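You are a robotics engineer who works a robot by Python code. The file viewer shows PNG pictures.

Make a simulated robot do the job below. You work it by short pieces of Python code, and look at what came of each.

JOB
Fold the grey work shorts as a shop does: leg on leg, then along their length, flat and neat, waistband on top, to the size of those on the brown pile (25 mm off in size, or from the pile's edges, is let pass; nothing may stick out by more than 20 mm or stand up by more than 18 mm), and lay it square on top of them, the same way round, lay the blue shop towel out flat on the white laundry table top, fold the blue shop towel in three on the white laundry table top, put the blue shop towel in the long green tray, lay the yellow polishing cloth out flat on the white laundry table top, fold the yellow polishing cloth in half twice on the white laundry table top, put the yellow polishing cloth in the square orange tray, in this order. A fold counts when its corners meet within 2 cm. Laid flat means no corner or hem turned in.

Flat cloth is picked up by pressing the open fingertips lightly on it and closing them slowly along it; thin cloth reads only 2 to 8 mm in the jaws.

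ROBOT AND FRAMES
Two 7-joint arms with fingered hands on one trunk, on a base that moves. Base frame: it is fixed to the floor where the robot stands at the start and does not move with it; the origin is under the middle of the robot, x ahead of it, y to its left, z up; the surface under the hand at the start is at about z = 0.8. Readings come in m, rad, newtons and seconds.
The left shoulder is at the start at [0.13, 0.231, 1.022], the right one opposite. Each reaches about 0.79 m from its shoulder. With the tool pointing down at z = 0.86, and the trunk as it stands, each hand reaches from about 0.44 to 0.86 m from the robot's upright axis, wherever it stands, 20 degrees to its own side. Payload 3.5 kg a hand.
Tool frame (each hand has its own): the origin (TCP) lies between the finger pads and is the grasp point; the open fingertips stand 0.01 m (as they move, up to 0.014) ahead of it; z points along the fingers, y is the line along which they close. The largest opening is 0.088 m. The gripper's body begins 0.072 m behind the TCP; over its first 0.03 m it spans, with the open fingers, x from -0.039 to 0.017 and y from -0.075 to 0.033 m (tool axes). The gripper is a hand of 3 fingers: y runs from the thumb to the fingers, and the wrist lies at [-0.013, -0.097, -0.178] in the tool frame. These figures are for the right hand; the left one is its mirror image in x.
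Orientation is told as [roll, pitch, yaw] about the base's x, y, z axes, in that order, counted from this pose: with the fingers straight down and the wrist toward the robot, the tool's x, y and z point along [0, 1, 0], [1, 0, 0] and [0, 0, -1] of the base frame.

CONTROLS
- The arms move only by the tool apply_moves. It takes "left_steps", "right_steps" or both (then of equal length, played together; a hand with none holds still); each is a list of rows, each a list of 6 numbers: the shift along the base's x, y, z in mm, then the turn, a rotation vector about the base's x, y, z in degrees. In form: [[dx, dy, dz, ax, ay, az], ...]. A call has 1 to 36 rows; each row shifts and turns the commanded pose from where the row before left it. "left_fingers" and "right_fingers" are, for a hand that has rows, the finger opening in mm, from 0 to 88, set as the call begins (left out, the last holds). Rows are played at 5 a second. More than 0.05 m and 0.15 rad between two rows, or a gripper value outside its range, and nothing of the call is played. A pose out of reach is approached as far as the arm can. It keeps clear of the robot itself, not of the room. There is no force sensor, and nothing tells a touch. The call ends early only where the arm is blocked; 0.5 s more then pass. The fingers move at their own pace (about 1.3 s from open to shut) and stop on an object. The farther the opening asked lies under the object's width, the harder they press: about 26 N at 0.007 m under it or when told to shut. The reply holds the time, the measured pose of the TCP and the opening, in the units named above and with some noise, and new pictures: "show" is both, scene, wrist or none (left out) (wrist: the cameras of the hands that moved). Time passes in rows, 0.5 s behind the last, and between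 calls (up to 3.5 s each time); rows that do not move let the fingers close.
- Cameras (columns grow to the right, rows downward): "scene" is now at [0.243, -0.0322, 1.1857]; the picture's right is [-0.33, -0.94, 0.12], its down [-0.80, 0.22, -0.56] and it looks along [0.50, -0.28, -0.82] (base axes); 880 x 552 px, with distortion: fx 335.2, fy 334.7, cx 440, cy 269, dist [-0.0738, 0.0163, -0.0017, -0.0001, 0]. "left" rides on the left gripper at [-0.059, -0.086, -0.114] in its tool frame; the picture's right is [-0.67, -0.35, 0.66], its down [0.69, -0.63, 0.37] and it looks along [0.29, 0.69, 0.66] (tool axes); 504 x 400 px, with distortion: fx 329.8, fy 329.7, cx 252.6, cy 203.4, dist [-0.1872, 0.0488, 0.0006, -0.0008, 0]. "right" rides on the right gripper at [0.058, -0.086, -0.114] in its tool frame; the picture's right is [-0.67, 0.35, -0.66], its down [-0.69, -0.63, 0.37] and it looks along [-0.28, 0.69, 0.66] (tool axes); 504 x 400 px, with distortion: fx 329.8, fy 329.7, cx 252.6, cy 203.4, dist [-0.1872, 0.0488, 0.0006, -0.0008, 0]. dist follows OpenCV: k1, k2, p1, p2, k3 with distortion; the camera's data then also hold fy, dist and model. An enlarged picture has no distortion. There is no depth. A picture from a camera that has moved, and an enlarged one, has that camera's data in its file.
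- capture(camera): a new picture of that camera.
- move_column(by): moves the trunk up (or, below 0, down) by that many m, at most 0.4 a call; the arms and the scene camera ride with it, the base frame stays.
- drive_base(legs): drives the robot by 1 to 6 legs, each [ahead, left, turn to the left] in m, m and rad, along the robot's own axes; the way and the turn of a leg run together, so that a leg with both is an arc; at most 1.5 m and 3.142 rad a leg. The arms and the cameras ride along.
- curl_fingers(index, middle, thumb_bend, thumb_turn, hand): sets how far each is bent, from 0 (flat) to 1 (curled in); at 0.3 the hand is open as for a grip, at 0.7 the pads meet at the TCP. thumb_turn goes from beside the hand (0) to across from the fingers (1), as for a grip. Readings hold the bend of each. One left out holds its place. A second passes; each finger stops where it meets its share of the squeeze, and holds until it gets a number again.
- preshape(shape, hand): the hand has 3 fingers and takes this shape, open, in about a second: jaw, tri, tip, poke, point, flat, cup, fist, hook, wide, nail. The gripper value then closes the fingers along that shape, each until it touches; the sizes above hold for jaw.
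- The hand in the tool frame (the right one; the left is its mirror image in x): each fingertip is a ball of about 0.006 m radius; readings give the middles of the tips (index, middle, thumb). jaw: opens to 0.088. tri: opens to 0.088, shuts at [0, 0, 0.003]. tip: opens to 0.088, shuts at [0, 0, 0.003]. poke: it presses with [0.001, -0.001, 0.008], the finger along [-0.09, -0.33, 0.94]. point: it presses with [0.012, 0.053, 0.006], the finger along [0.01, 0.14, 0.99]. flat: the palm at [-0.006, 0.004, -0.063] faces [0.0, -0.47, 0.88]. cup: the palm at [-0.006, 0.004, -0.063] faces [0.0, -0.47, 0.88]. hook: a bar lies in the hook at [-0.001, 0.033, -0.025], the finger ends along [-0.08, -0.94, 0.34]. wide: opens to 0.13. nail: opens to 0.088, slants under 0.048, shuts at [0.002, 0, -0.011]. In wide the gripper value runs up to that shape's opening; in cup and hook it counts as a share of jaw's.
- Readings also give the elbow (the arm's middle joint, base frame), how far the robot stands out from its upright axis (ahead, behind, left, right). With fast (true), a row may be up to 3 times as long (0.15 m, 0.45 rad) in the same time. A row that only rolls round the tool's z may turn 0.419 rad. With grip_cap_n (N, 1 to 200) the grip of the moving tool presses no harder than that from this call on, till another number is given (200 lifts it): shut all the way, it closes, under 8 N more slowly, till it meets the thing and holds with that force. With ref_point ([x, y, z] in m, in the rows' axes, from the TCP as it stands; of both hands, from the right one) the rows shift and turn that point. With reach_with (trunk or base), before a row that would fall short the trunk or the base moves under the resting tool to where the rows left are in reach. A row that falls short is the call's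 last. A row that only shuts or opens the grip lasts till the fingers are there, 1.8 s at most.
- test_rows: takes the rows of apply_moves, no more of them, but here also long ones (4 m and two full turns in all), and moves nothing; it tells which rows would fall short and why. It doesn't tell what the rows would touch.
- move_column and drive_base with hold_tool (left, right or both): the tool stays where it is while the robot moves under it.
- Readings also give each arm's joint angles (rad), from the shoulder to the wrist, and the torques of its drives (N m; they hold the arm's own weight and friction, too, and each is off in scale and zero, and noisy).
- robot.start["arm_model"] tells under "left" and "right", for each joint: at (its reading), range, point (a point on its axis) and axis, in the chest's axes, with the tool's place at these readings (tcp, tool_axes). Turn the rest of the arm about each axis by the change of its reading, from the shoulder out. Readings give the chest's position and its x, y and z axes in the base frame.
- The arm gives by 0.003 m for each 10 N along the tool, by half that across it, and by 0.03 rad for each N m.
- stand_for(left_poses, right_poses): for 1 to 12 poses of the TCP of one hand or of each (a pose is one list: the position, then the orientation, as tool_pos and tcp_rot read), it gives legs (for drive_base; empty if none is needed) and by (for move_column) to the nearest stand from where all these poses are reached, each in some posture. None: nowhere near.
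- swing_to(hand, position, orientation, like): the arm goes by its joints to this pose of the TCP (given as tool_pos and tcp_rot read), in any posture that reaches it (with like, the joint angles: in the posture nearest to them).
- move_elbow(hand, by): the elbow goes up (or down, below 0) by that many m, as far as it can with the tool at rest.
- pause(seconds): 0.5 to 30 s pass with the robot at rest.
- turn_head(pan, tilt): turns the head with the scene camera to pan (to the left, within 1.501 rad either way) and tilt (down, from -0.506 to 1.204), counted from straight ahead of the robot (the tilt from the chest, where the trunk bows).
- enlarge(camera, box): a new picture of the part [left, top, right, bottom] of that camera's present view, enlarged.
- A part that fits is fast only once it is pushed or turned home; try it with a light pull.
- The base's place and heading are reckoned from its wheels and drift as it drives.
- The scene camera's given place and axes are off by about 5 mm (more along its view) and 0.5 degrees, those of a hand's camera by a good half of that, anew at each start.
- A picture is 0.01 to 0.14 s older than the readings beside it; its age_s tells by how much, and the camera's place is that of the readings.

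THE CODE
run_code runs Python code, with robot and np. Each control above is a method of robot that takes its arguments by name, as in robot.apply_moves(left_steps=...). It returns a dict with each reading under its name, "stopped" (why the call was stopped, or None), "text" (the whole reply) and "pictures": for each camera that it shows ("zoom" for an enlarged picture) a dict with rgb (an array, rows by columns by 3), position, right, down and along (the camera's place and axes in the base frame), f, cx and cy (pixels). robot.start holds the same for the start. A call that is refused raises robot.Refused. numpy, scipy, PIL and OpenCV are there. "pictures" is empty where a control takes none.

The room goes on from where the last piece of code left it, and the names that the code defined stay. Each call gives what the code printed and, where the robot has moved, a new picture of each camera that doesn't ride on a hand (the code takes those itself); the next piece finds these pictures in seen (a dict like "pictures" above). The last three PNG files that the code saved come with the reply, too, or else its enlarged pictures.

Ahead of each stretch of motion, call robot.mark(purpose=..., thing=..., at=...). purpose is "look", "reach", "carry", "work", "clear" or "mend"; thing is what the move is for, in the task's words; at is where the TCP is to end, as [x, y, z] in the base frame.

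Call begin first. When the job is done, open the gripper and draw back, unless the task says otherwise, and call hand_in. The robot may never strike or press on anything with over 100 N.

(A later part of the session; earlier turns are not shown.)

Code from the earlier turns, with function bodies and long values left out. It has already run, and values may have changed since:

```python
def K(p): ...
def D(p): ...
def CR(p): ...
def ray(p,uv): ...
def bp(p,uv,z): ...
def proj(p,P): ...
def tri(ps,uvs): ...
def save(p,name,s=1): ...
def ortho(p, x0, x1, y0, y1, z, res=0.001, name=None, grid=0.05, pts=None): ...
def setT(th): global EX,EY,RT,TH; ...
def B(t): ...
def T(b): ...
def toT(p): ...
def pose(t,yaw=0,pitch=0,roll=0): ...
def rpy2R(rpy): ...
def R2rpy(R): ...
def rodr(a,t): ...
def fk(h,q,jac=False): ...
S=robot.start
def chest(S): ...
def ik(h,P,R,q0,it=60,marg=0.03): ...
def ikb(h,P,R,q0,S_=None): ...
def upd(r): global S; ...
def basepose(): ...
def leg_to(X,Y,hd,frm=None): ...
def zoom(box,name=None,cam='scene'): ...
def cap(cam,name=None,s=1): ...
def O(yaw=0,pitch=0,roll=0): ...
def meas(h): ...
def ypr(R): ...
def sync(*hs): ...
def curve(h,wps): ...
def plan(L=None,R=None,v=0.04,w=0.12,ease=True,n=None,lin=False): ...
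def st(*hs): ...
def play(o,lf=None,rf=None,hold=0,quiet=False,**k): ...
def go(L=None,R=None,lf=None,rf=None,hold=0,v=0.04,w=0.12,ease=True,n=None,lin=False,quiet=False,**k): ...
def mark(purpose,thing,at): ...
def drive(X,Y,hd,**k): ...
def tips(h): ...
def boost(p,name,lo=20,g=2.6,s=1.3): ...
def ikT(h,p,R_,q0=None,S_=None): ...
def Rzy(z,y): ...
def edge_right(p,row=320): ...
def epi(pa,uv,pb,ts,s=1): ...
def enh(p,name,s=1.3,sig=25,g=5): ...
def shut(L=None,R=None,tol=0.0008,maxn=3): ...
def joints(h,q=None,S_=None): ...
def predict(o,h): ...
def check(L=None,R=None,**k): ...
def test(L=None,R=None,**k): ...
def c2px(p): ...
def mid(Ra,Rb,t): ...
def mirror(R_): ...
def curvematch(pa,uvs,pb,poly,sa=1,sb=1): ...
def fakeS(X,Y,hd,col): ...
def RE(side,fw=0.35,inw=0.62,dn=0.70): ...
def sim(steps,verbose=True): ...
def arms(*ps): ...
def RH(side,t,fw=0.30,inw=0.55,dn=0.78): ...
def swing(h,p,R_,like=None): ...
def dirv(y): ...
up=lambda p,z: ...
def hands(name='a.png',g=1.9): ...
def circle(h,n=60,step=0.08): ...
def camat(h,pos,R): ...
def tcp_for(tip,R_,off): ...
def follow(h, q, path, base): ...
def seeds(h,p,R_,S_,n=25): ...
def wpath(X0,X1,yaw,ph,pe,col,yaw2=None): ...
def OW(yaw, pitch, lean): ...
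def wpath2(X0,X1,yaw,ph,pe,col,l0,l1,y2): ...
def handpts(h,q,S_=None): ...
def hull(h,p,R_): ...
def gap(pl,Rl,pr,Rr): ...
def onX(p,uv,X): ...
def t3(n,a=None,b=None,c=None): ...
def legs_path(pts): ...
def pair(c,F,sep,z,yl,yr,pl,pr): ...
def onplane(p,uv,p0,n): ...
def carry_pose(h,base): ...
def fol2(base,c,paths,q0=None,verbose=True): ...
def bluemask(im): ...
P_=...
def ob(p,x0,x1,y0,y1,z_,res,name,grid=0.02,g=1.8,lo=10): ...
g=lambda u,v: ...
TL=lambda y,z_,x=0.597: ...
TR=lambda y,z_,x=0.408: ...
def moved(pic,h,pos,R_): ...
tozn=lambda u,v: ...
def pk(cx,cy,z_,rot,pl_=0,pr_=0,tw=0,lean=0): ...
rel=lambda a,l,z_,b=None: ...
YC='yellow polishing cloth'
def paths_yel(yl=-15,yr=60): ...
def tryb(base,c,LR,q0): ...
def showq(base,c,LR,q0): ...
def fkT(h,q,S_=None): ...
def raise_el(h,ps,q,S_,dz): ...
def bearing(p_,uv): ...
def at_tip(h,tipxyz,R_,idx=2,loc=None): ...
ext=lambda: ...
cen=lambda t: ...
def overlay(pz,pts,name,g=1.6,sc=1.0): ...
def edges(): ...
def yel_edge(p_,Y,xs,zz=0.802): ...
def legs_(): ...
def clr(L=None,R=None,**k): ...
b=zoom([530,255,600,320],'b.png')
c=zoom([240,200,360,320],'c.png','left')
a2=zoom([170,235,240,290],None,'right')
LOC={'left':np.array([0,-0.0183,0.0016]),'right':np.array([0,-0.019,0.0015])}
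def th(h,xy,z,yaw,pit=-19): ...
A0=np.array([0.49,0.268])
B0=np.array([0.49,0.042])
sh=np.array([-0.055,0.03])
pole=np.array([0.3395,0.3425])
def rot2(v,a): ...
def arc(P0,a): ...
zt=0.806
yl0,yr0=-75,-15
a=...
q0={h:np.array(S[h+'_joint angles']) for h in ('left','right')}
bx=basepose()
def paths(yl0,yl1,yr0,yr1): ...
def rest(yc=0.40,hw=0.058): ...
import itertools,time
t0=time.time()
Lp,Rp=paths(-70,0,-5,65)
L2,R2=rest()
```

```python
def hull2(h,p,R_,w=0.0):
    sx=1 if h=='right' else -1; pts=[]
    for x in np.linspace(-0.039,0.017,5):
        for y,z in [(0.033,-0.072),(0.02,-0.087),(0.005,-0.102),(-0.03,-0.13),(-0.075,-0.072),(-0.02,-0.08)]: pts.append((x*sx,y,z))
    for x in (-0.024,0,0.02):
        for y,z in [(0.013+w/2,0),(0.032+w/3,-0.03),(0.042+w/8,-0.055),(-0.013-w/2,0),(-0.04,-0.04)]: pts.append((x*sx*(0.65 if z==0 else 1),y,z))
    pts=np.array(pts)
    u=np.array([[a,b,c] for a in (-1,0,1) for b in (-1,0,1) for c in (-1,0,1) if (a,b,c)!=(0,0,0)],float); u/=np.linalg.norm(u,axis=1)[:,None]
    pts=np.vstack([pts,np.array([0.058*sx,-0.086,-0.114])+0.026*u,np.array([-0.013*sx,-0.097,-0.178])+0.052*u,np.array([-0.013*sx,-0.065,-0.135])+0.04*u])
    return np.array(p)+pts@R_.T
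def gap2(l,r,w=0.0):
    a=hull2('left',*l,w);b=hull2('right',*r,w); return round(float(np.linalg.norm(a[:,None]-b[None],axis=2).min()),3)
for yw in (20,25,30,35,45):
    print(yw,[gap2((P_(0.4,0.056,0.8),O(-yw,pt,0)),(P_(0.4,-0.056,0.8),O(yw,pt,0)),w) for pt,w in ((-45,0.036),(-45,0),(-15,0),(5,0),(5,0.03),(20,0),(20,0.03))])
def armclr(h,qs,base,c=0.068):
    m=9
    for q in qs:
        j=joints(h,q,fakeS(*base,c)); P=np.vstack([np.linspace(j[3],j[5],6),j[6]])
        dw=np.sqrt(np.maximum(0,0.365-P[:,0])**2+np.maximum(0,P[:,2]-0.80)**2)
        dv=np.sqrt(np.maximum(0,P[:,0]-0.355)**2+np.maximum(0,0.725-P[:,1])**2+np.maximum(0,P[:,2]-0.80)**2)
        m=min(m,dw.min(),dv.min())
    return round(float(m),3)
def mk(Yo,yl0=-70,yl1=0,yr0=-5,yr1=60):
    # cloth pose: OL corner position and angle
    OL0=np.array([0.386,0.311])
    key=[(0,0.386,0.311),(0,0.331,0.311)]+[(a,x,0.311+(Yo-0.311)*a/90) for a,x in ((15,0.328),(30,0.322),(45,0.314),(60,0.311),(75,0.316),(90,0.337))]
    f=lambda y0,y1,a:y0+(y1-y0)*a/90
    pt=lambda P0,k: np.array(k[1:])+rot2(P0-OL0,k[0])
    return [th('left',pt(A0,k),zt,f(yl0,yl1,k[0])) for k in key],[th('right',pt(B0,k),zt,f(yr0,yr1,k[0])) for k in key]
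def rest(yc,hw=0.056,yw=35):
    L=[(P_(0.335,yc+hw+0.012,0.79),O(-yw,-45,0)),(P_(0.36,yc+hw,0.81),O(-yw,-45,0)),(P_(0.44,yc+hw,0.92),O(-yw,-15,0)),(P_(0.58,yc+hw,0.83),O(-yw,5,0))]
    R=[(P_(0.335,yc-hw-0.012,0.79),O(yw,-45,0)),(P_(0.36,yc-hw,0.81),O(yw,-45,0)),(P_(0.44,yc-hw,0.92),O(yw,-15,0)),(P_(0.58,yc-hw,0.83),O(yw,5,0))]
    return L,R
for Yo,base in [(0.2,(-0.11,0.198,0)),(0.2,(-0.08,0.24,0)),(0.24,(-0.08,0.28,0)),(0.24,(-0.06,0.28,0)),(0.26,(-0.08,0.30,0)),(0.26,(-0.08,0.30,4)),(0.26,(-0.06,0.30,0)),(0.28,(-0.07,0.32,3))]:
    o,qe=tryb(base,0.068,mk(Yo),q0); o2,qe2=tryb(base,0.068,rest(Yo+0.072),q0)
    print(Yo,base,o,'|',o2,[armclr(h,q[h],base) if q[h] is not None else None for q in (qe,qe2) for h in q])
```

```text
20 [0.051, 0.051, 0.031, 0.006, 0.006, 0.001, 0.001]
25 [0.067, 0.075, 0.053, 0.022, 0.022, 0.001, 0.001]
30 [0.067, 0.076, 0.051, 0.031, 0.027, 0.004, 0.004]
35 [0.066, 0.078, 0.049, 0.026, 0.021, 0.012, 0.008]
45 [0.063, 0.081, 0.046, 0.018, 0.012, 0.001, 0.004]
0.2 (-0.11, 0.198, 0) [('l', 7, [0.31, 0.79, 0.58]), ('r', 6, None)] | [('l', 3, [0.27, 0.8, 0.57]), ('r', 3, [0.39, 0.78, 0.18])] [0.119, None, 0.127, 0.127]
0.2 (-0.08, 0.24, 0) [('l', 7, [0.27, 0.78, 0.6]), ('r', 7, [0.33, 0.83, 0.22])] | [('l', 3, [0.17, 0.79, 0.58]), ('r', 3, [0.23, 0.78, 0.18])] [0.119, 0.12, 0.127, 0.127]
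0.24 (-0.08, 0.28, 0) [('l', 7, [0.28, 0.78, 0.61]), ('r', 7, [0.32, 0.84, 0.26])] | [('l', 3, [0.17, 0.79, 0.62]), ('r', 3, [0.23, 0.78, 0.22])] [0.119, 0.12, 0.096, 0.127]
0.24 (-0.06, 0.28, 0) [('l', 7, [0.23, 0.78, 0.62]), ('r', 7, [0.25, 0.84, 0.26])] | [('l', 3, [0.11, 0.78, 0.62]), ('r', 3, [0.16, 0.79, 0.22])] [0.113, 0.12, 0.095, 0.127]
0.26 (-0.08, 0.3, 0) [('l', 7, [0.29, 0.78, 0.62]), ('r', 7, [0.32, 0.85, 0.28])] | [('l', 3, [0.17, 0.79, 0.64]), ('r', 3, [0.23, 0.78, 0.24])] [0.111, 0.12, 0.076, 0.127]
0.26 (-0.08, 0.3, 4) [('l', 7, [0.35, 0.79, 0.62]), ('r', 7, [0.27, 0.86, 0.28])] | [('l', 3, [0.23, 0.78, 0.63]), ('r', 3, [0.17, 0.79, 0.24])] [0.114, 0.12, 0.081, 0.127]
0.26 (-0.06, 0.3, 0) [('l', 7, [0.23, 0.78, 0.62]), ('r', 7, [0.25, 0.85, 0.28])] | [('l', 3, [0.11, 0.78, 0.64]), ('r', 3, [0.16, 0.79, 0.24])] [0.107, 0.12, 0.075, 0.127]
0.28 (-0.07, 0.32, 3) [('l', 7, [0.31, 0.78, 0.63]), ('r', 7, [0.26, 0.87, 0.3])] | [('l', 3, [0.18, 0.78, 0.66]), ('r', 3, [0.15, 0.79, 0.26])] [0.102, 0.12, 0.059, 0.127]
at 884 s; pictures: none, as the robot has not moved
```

```python
A0=np.array([0.485,0.268]); B0=np.array([0.485,0.044])
d=np.array([0.03,0.06])
L=[(P_(0.40,0.30,0.872),O(-52,-24,0)),th('left',A0-d,0.85,-70)]
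R=[(P_(0.40,-0.005,0.87),O(28,-24,0)),th('right',B0-d,0.85,-5)]
test(L,R); clr(L,R)
mark('reach',YC,(A0[0],A0[1],0.81))
go(L,R,lf=22,rf=22,v=0.03)
r=drive(-0.08,0.258,0)
st()
p=cap('scene','s.png')
p=zoom([380,170,720,380],'z.png')
ob(p,0.34,0.70,-0.02,0.36,0.803,0.0004,'o.png',grid=0.02,g=1.3)
```

```text
9 rows: every row is in reach
{'left': 0.124, 'right': 0.146, 'gap': 0.111}
left at [0.4565 0.191  0.8582] ypr [-69.8 -18.6   0. ] err [-4.2 -1.3  0.7] w 0.0227 q [ 0.99  0.49 -0.51  1.6   1.56 -1.26 -0.08]
right at [ 0.473  -0.0186  0.8579] ypr [ -5.1 -19.1   0.2] err [ 0.6 -1.1  0.3] w 0.0231 q [ 0.7   0.75 -0.43  2.06  0.7  -1.67  1.4 ]
base [-0.078  0.254 -0.365]
left at [0.4885 0.2518 0.8576] ypr [-69.9 -18.8   0.2] err [0. 0. 0.] w 0.0227 q [ 0.98  0.49 -0.51  1.6   1.56 -1.25 -0.08]
right at [0.5036 0.0413 0.8589] ypr [ -4.8 -19.    0.2] err [0. 0. 0.] w 0.0231 q [ 0.7   0.75 -0.43  2.06  0.7  -1.67  1.4 ]
at 888 s; pictures: scene, s.png, z.png, o.png
```

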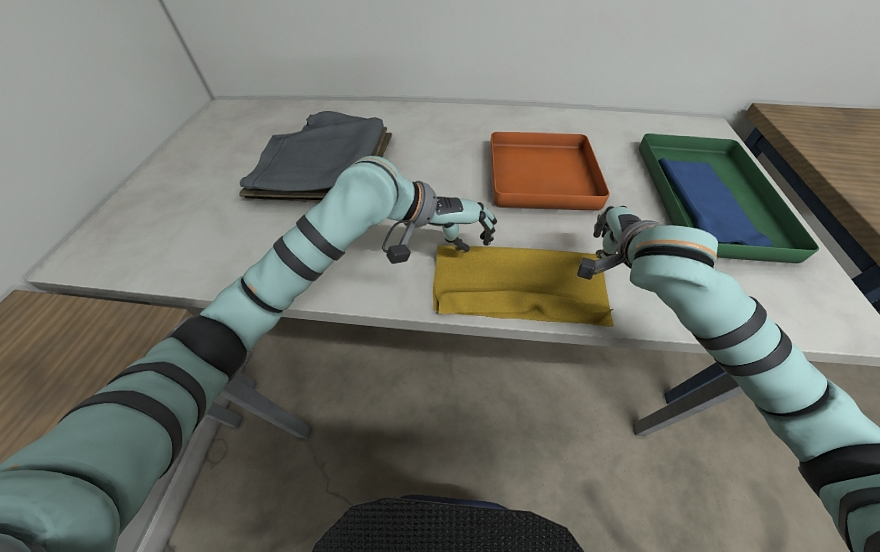

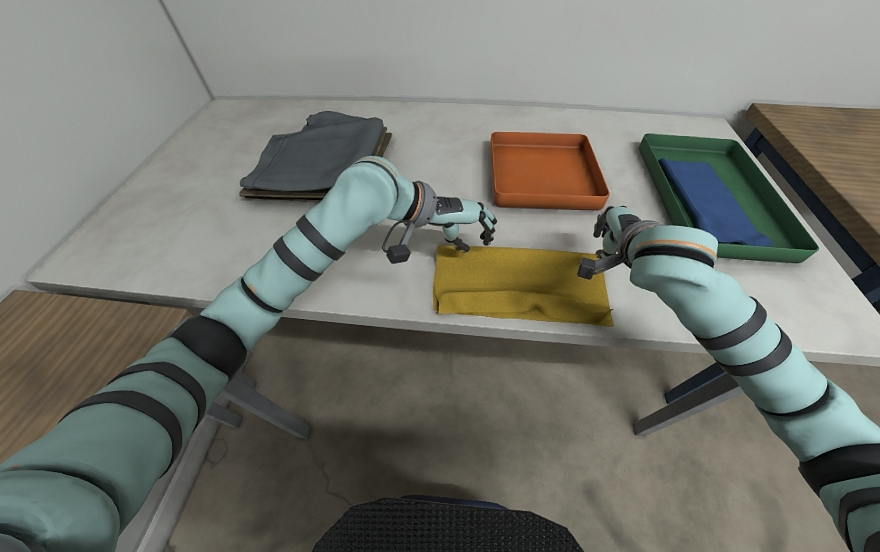

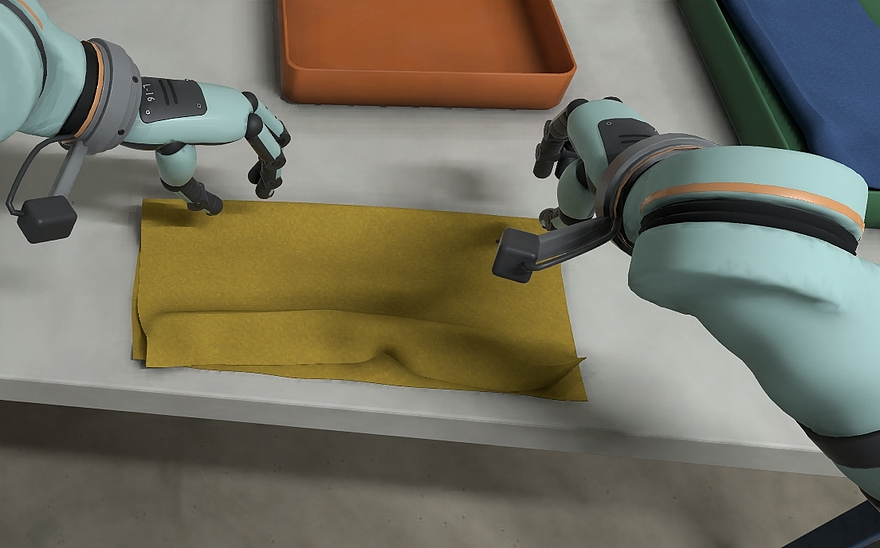

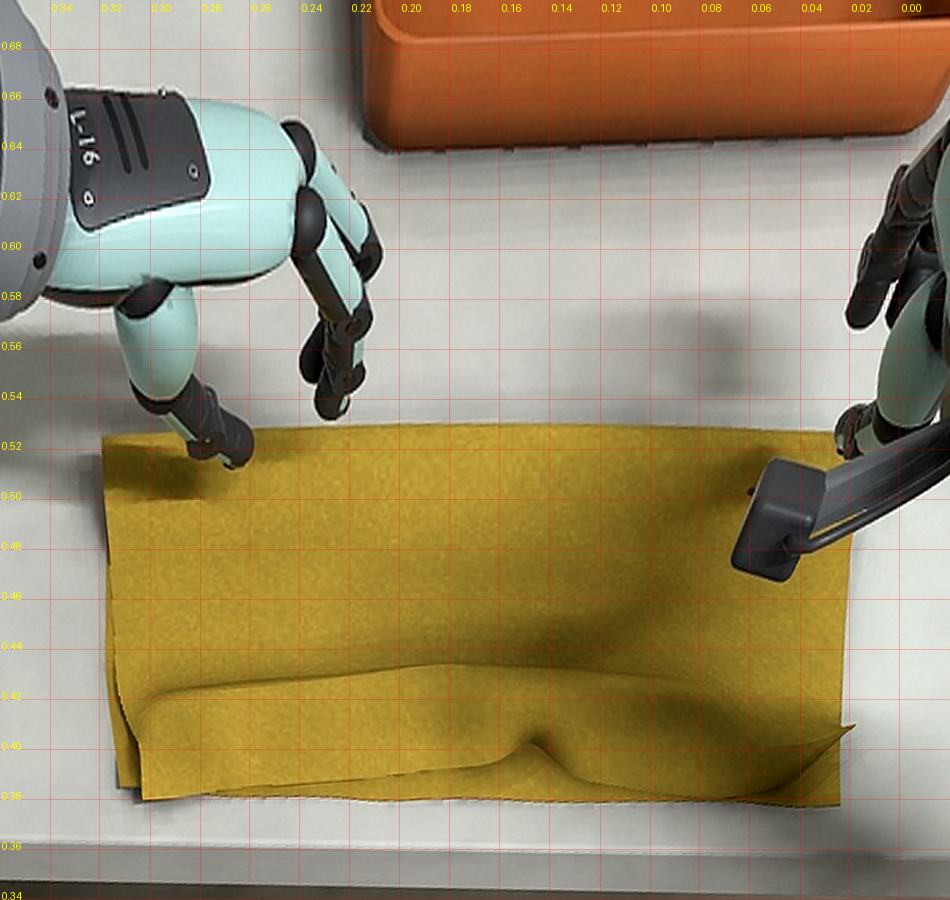

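```python
LOC={h:np.array(S[h+'_fingertips'][2]) for h in ('left','right')}
zt=0.8058
sh=np.array([-0.056,0.0])
L=[th('left',A0,0.818,-70),th('left',A0,zt,-70),th('left',A0+sh*0.1,zt,-70),th('left',A0+sh,zt,-70)]
R=[th('right',B0,0.818,-5),th('right',B0,zt,-5),th('right',B0+sh*0.1,zt,-5),th('right',B0+sh,zt,-5)]
vv=[0.015,0.005,0.003,0.008]
test(L,R,v=vv); clr(L,R,v=vv)
mark('work',YC,L[-1][0])
go(L,R,v=vv,lin=True)
print(tips('left')[2],tips('right')[2])
p=zoom([380,210,720,420],'z.png')
ob(p,0.30,0.56,-0.02,0.36,0.803,0.0004,'o.png',grid=0.02,g=1.3)
pl=cap('left');pr=cap('right'); boost({'rgb':np.hstack([pl['rgb'],pr['rgb']])},'h.png',5,1.2,1.4)
```

```text
14 rows: every row is in reach
{'left': 0.119, 'right': 0.12, 'gap': 0.111}
left at [0.435  0.2507 0.8167] ypr [-69.9 -18.8   0.3] err [ 0.1 -1.6  3.4] w 0.023 q [ 0.82  0.5  -0.56  1.78  1.43 -1.19 -0.04]
right at [0.4441 0.0437 0.8165] ypr [ -4.9 -19.1   0.2] err [-1.2  1.4  2. ] w 0.0217 q [ 0.51  0.76 -0.46  2.21  0.55 -1.65  1.45]
[0.4291 0.2653 0.8095] [0.4295 0.045  0.8093]
at 892 s; pictures: scene, z.png, o.png, h.png
```

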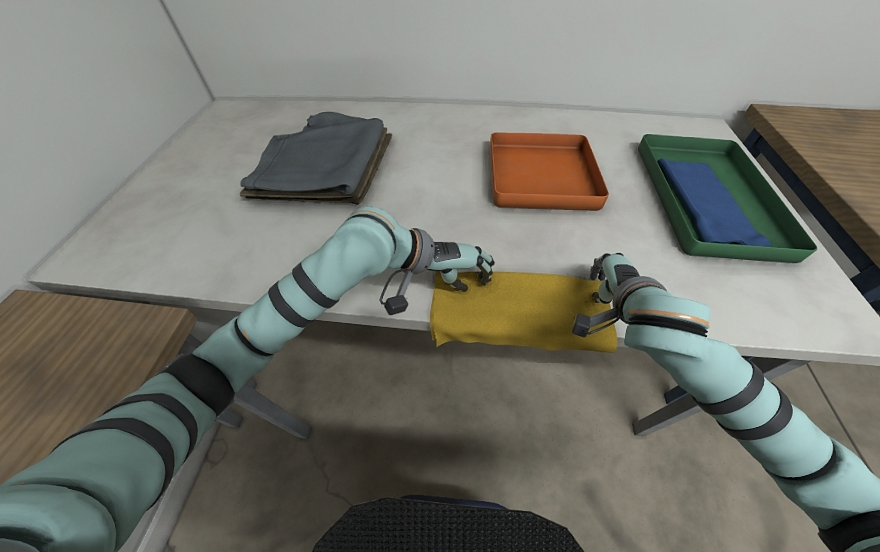

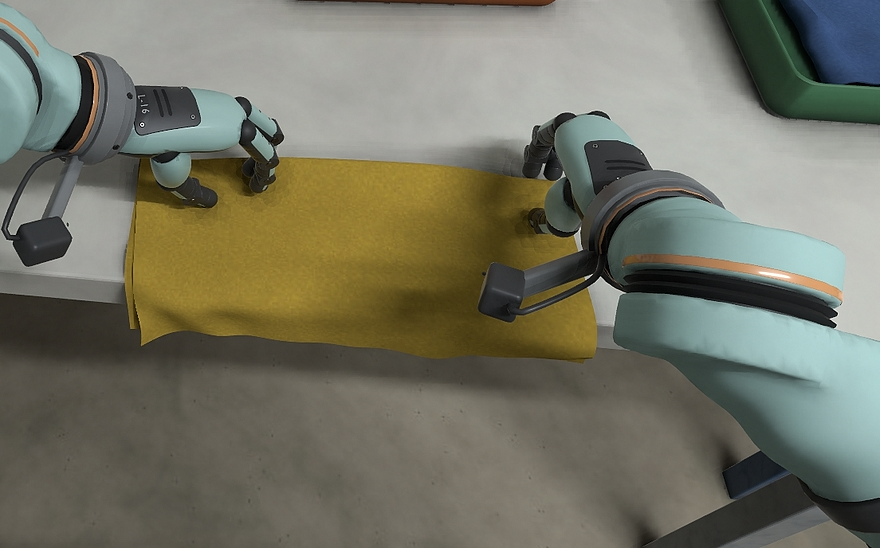

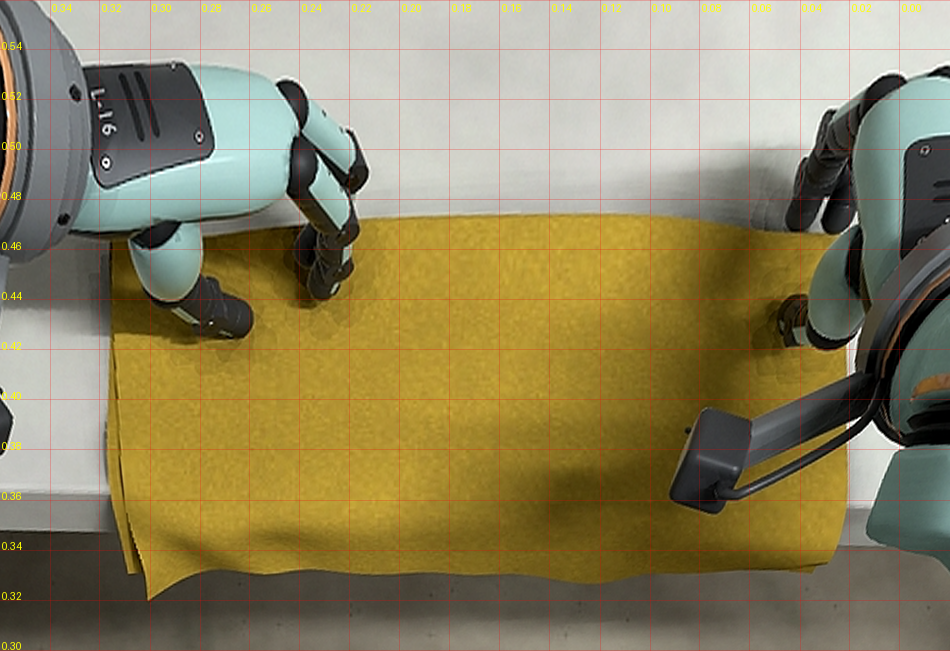

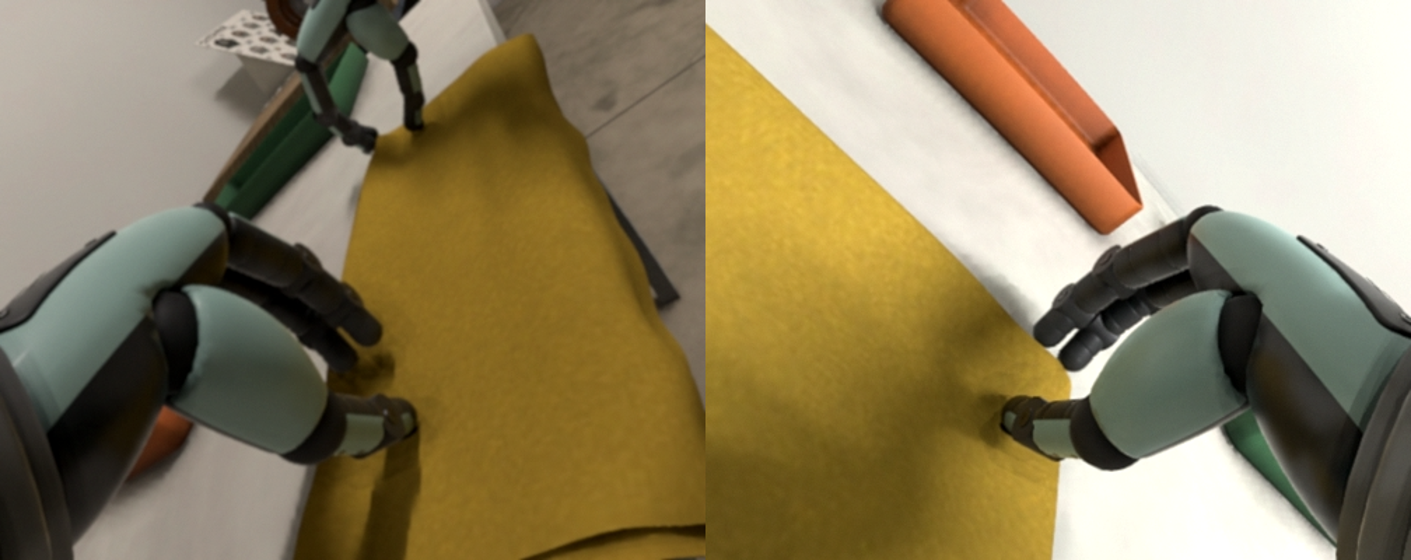

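```python
a=zoom([415,305,475,360]); b=zoom([575,315,635,365]); c=zoom([330,0,440,90],None,'left')
boost(a,'a.png',10,1.5,0.8); boost(b,'b.png',10,1.5,0.8); boost(c,'c.png',5,1.9,1.3)
```

```text
at 892 s; pictures: a.png, b.png, c.png
```

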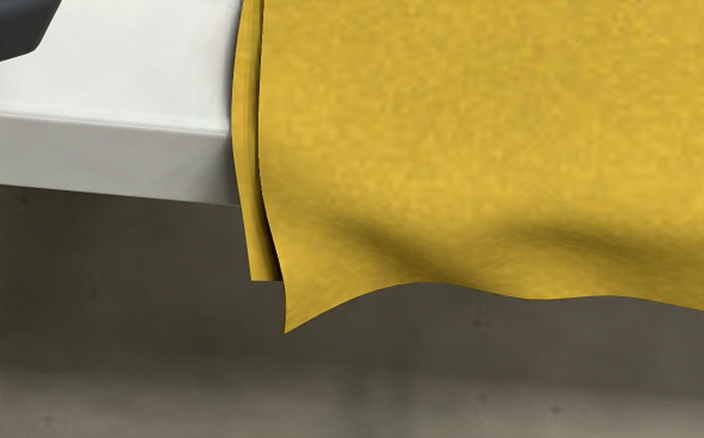

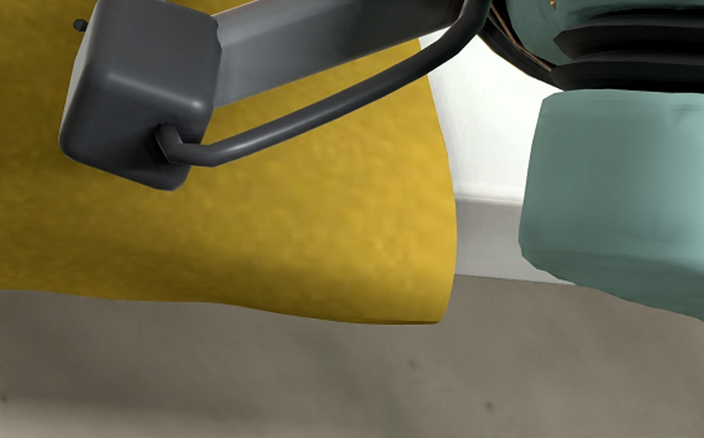

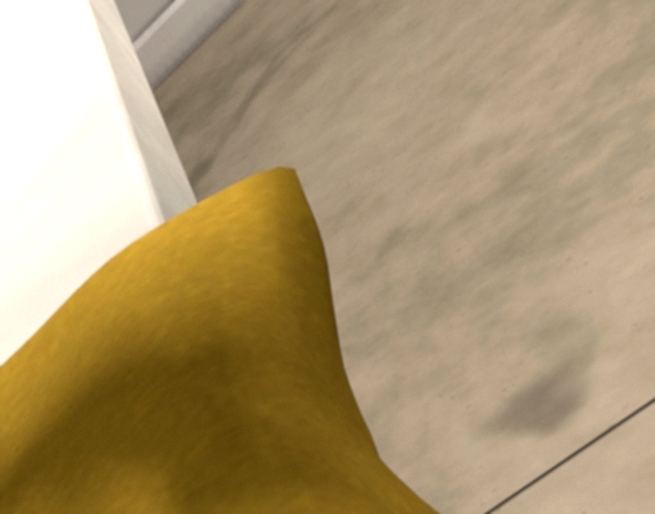

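```python
OL0=np.array([0.386,0.311])
def kp(key,yl0=-70,yl1=0,yr0=-5,yr1=60):
    f=lambda y0,y1,a:y0+(y1-y0)*a/90
    pt=lambda P0,k: np.array(k[1:])+rot2(P0-OL0,k[0])
    return [th('left',pt(A0,k),zt,f(yl0,yl1,k[0])) for k in key],[th('right',pt(B0,k),zt,f(yr0,yr1,k[0])) for k in key]
key=[(a,x,0.311+(0.232-0.311)*a/87) for a,x in ((15,0.329),(30,0.323),(45,0.315),(60,0.312),(72,0.314),(82,0.322))]
L,R=kp(key)
test(L,R,v=0.018); clr(L,R,v=0.018)
Lf,Rf=kp(key+[(87,0.336,0.232)]); test(Lf,Rf,v=0.018)
print([l[0].round(3) for l in Lf],[l[0].round(3) for l in Rf])
```

```text
21 rows: every row is in reach
{'left': 0.119, 'right': 0.12, 'gap': 0.058}
22 rows: every row is in reach
[array([0.445, 0.267, 0.813]), array([0.442, 0.284, 0.813]), array([0.429, 0.3  , 0.813]), array([0.414, 0.314, 0.813]), array([0.402, 0.323, 0.813]), array([0.395, 0.327, 0.813]), array([0.401, 0.328, 0.813])] [array([0.51 , 0.067, 0.815]), array([0.558, 0.107, 0.815]), array([0.588, 0.159, 0.815]), array([0.606, 0.219, 0.815]), array([0.61 , 0.269, 0.815]), array([0.61 , 0.311, 0.815]), array([0.617, 0.331, 0.815])]
at 892 s; pictures: scene
```

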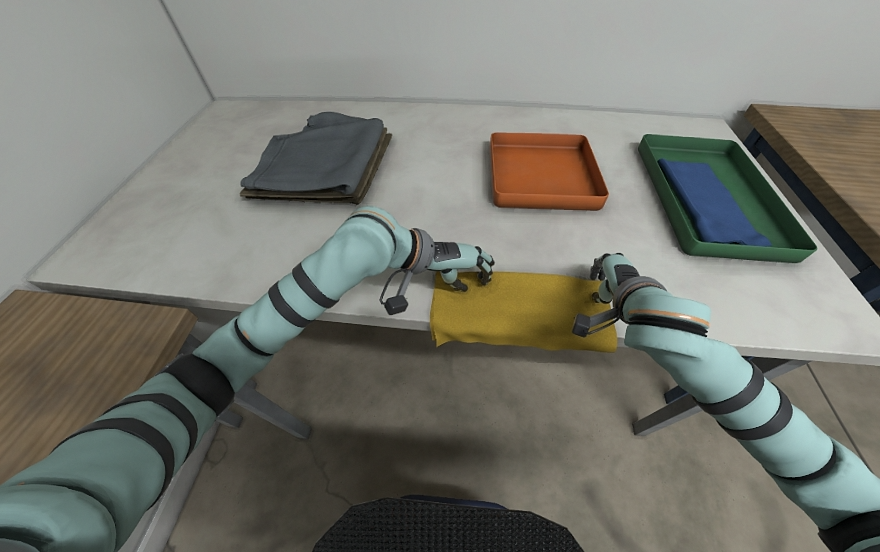

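```python
p=zoom([480,120,620,220],'z.png')
for uv in [(150,420),(170,452),(700,470),(140,400)]: pass
def trayclr(o,h,w=0.022):
    m=9
    for pp,rr in zip(o[h][1],o[h][2]):
        P=hull2(h,pp,rr.as_matrix(),w)
        d=np.sqrt(np.maximum(0,0.634-P[:,0])**2+np.maximum(0,P[:,1]-0.222)**2+np.maximum(0,P[:,2]-0.84)**2); m=min(m,d.min())
    return round(float(m),3)
print(trayclr(plan(L,R,v=0.005),'right'))
key=[(15,0.329,0.309),(30,0.323,0.303),(45,0.315,0.292),(60,0.312,0.272),(72,0.314,0.252),(82,0.322,0.24)]
L,R=kp(key); print(trayclr(plan(L,R,v=0.005),'right'))
Lf,Rf=kp(key+[(87,0.336,0.238)]); test(Lf,Rf,v=0.018)
ob(p,0.60,0.92,-0.04,0.26,0.84,0.0004,'o.png',grid=0.02,g=1.2)
```

```text
0.001
0.004
22 rows: every row is in reach
at 892 s; pictures: scene, z.png, o.png
```

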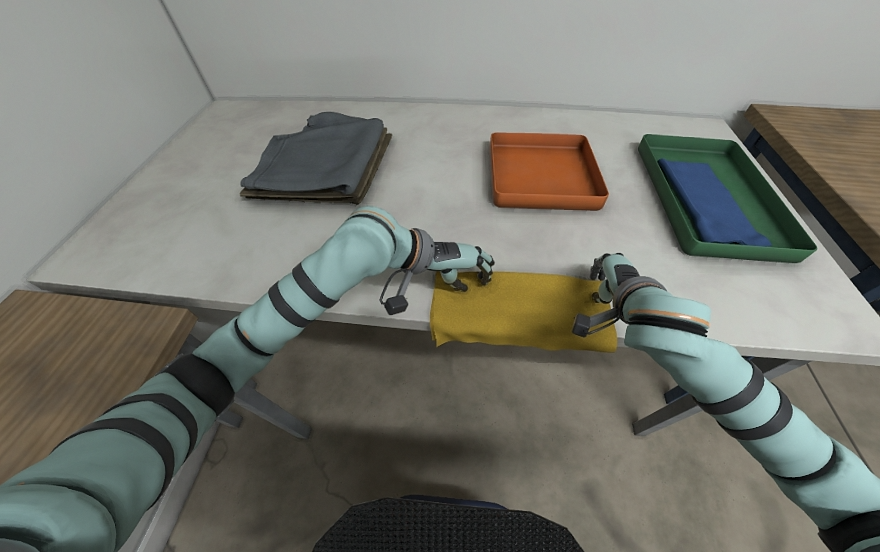

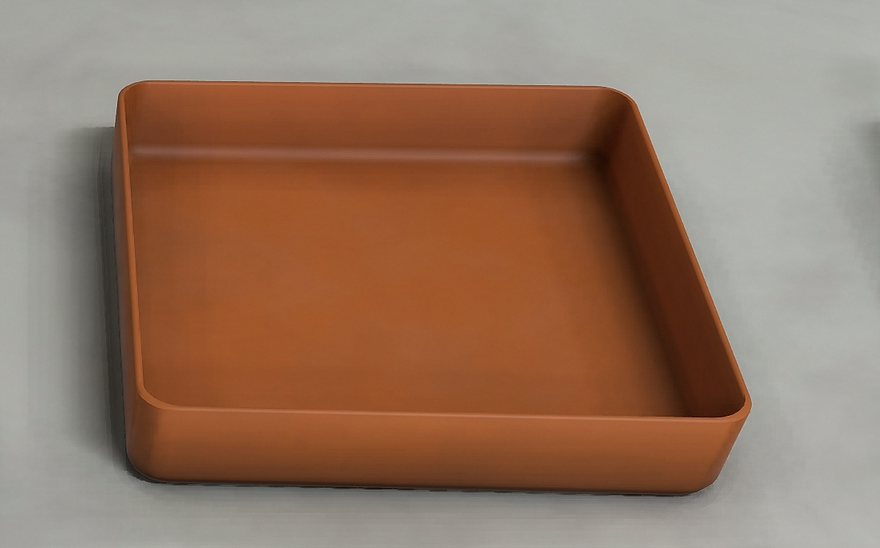

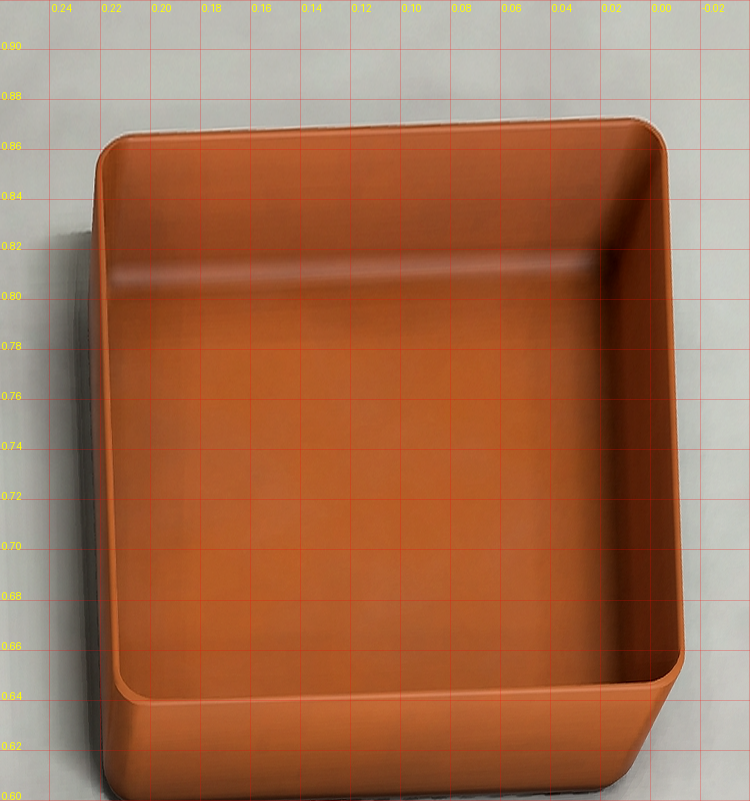

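```python
key=[(15,0.329,0.313),(30,0.322,0.315),(45,0.313,0.310),(60,0.312,0.285),(72,0.314,0.262),(82,0.322,0.249)]
L,R=kp(key); c=trayclr(plan(L,R,v=0.005),'right'); print(c)
Lf,Rf=kp(key+[(87,0.336,0.246)]); r=test(Lf,Rf,v=0.018); clr(L,R,v=0.018)
if c>0.008 and 'every row' in r['text']:
    mark('work',YC,R[-1][0])
    go(L,R,v=0.017)
    print(tips('left')[2],tips('right')[2])
    p=zoom([300,150,600,380],'z.png')
    ob(p,0.30,0.68,0.16,0.48,0.803,0.0004,'o.png',grid=0.02,g=1.3)
    pl=cap('left');pr=cap('right'); boost({'rgb':np.hstack([pl['rgb'],pr['rgb']])},'h.png',5,1.2,1.4)
```

```text
0.008
22 rows: every row is in reach
{'left': 0.11, 'right': 0.12, 'gap': 0.058}
at 892 s; pictures: scene
```

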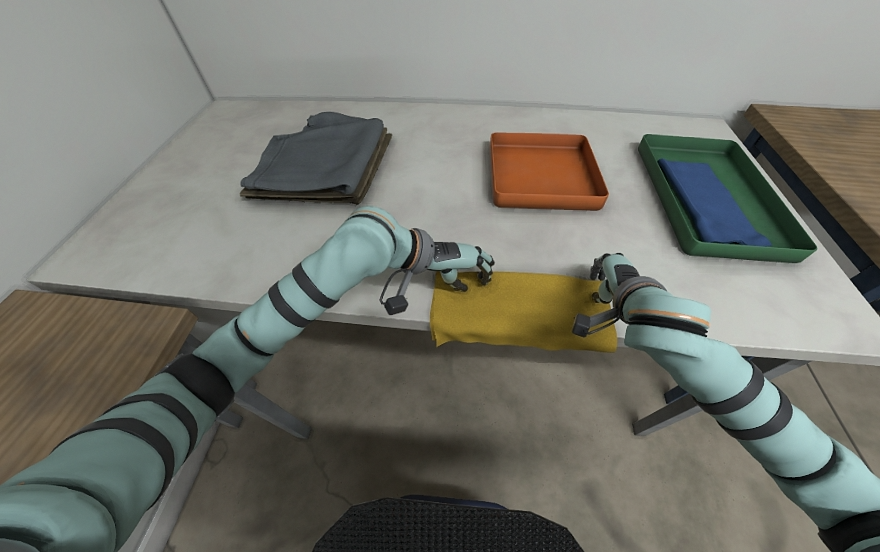

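```python
mark('work',YC,R[-1][0])
go(L,R,v=0.017)
print(tips('left')[2],tips('right')[2])
p=zoom([300,150,600,380],'z.png')
ob(p,0.30,0.68,0.16,0.48,0.803,0.0004,'o.png',grid=0.02,g=1.3)
pl=cap('left');pr=cap('right'); boost({'rgb':np.hstack([pl['rgb'],pr['rgb']])},'h.png',5,1.2,1.4)
```

```text
left at [0.3941 0.3379 0.8169] ypr [ -6.4 -19.   -0.2] err [-0.9 -1.5  3.6] w 0.0206 q [ 0.4   0.21 -0.52  2.27  0.3  -1.77  1.08]
right at [0.6086 0.3227 0.8156] ypr [ 53.8 -18.8  -0.1] err [-1.3 -0.4  1.1] w 0.0216 q [ 1.35  0.3  -0.86  0.87  1.51 -0.73 -0.21]
[0.3794 0.3394 0.808 ] [0.5994 0.3113 0.808 ]
at 898 s; pictures: scene, z.png, o.png, h.png
```

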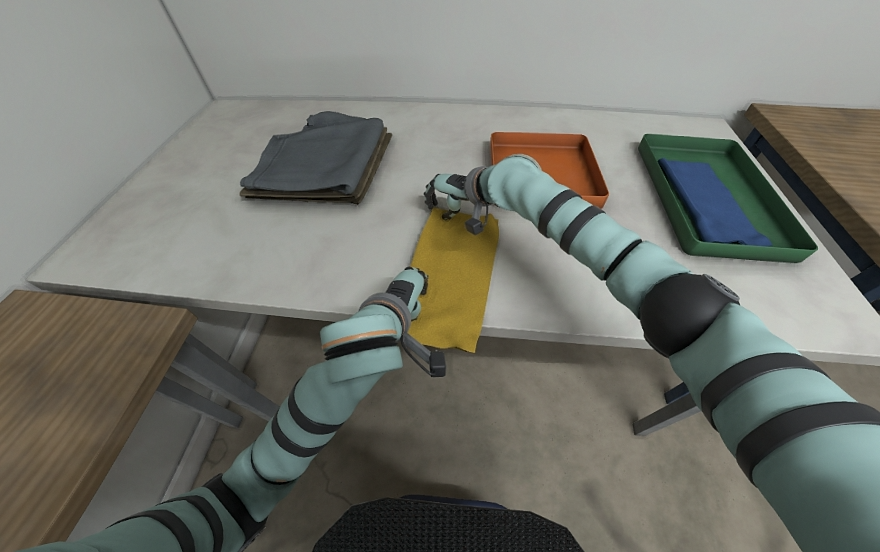

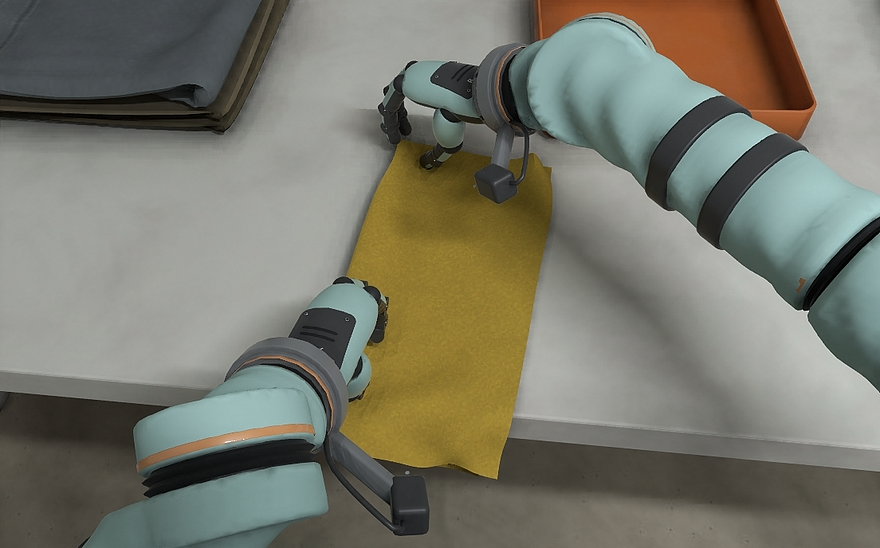

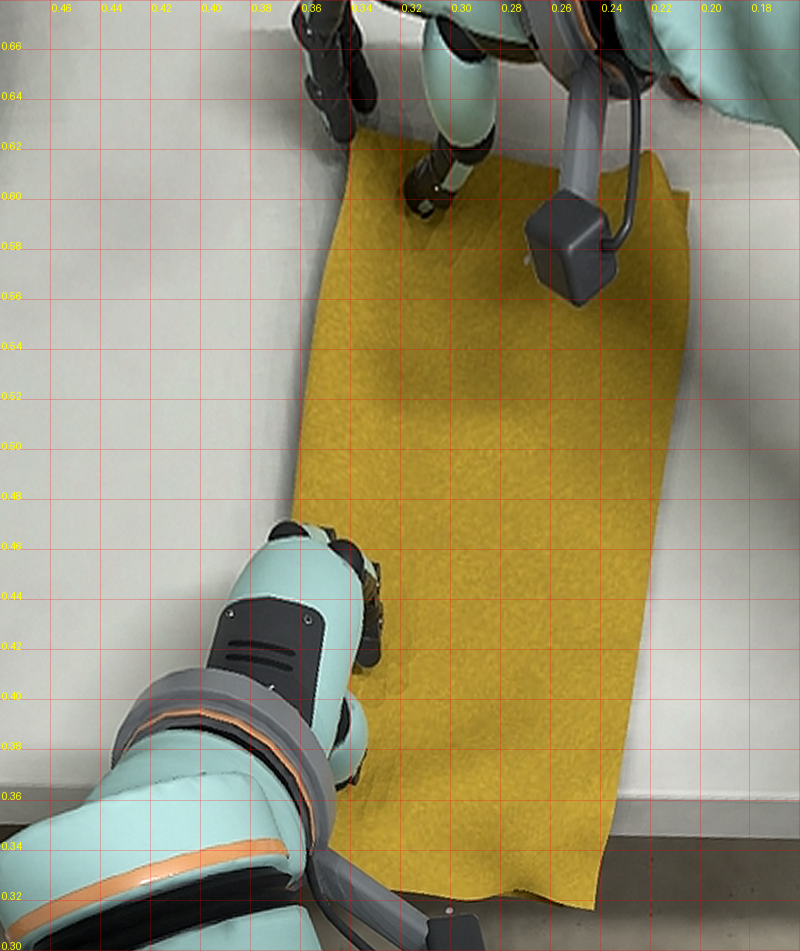

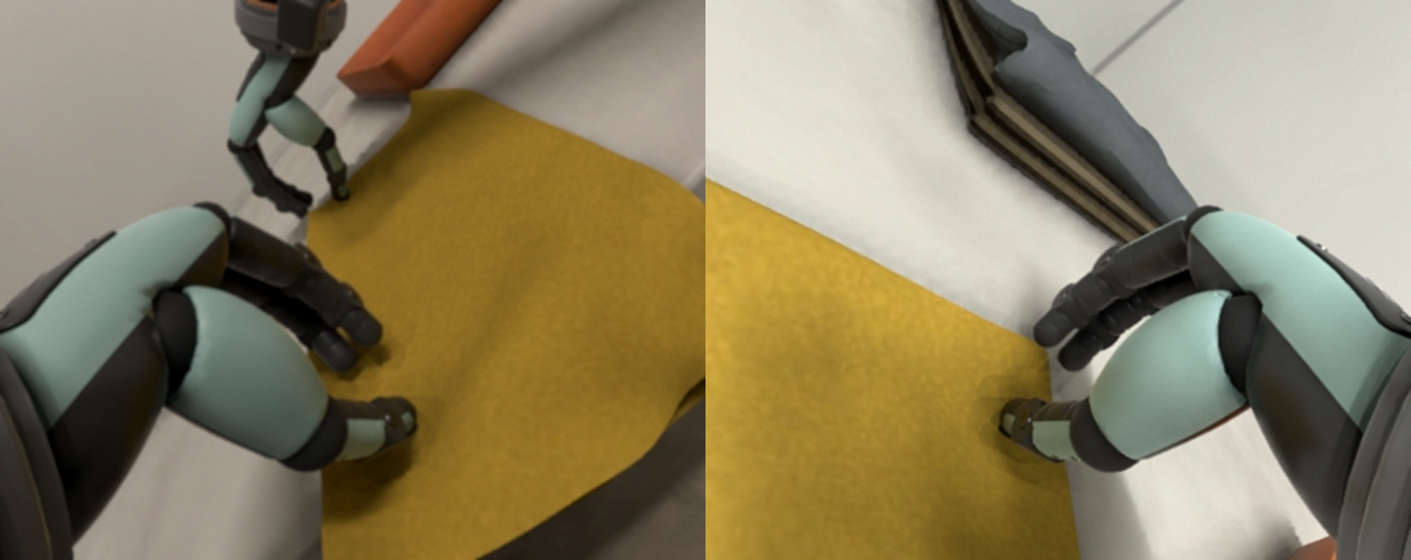

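```python
a=zoom([470,200,510,232]); c=zoom([270,40,370,110],None,'left')
boost(a,'a.png',10,1.5,1.0); boost(c,'c.png',5,1.9,1.6)
b=zoom([425,325,495,365]); boost(b,'b.png',10,1.5,1.0)
```

```text
at 898 s; pictures: a.png, c.png, b.png
```

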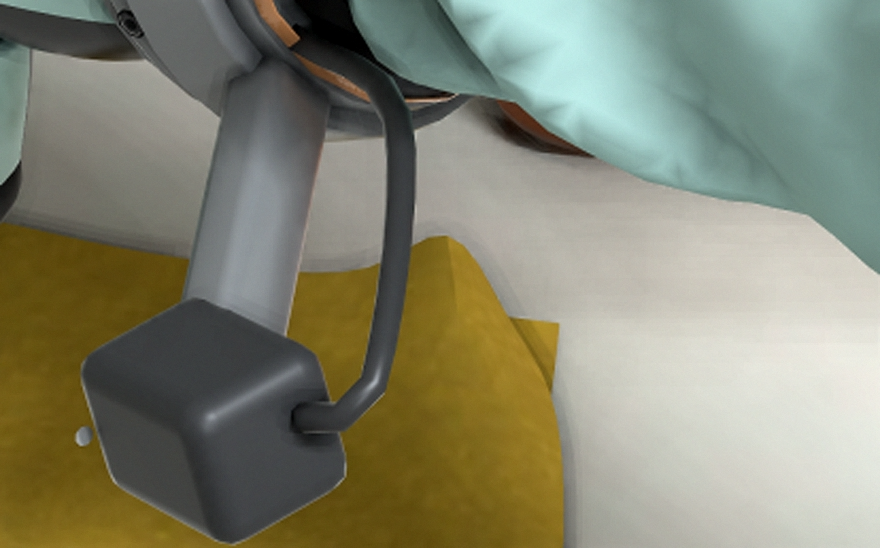

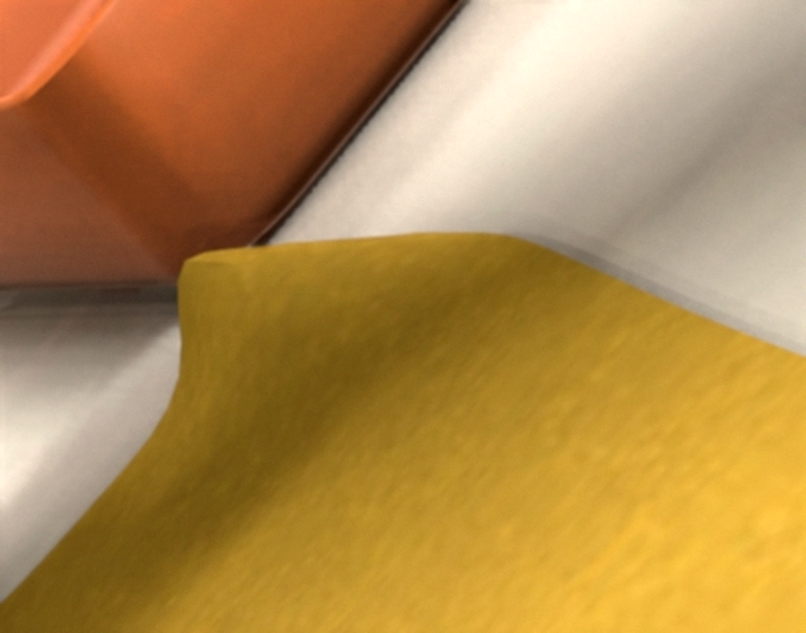

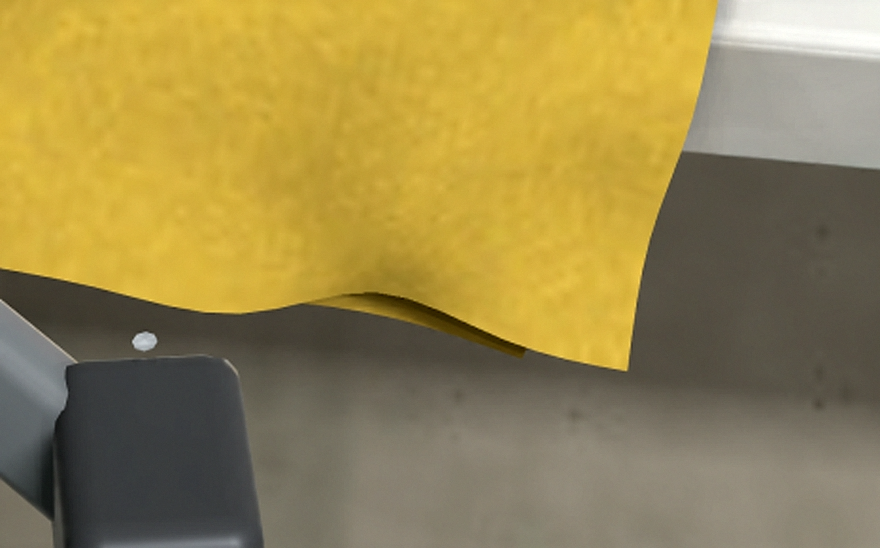

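```python
L,R=kp([(87.5,0.3425,0.243)],yr1=62)
r=test(L,R,v=0.008)
mark('work',YC,R[-1][0])
go(L,R,v=0.008)
print(tips('left')[2],tips('right')[2])
p=zoom([300,150,600,380],'z.png')
ob(p,0.30,0.68,0.16,0.48,0.803,0.0004,'o.png',grid=0.02,g=1.3)
pl=cap('left');pr=cap('right'); boost({'rgb':np.hstack([pl['rgb'],pr['rgb']])},'h.png',5,1.2,1.4)
```

```text
5 rows: every row is in reach
left at [0.405  0.3383 0.8169] ypr [ -2.  -18.8  -0.3] err [-1.6 -1.2  3.6] w 0.0226 q [ 0.45  0.22 -0.54  2.22  0.28 -1.82  1.2 ]
right at [0.6212 0.3449 0.8171] ypr [ 60.1 -19.1   0.2] err [-0.7  0.5  2.6] w 0.0216 q [ 1.5   0.09 -0.66  0.36  1.81 -0.84 -0.75]
[0.3893 0.339  0.8082] [0.6134 0.331  0.8087]
at 899 s; pictures: scene, z.png, o.png, h.png
```

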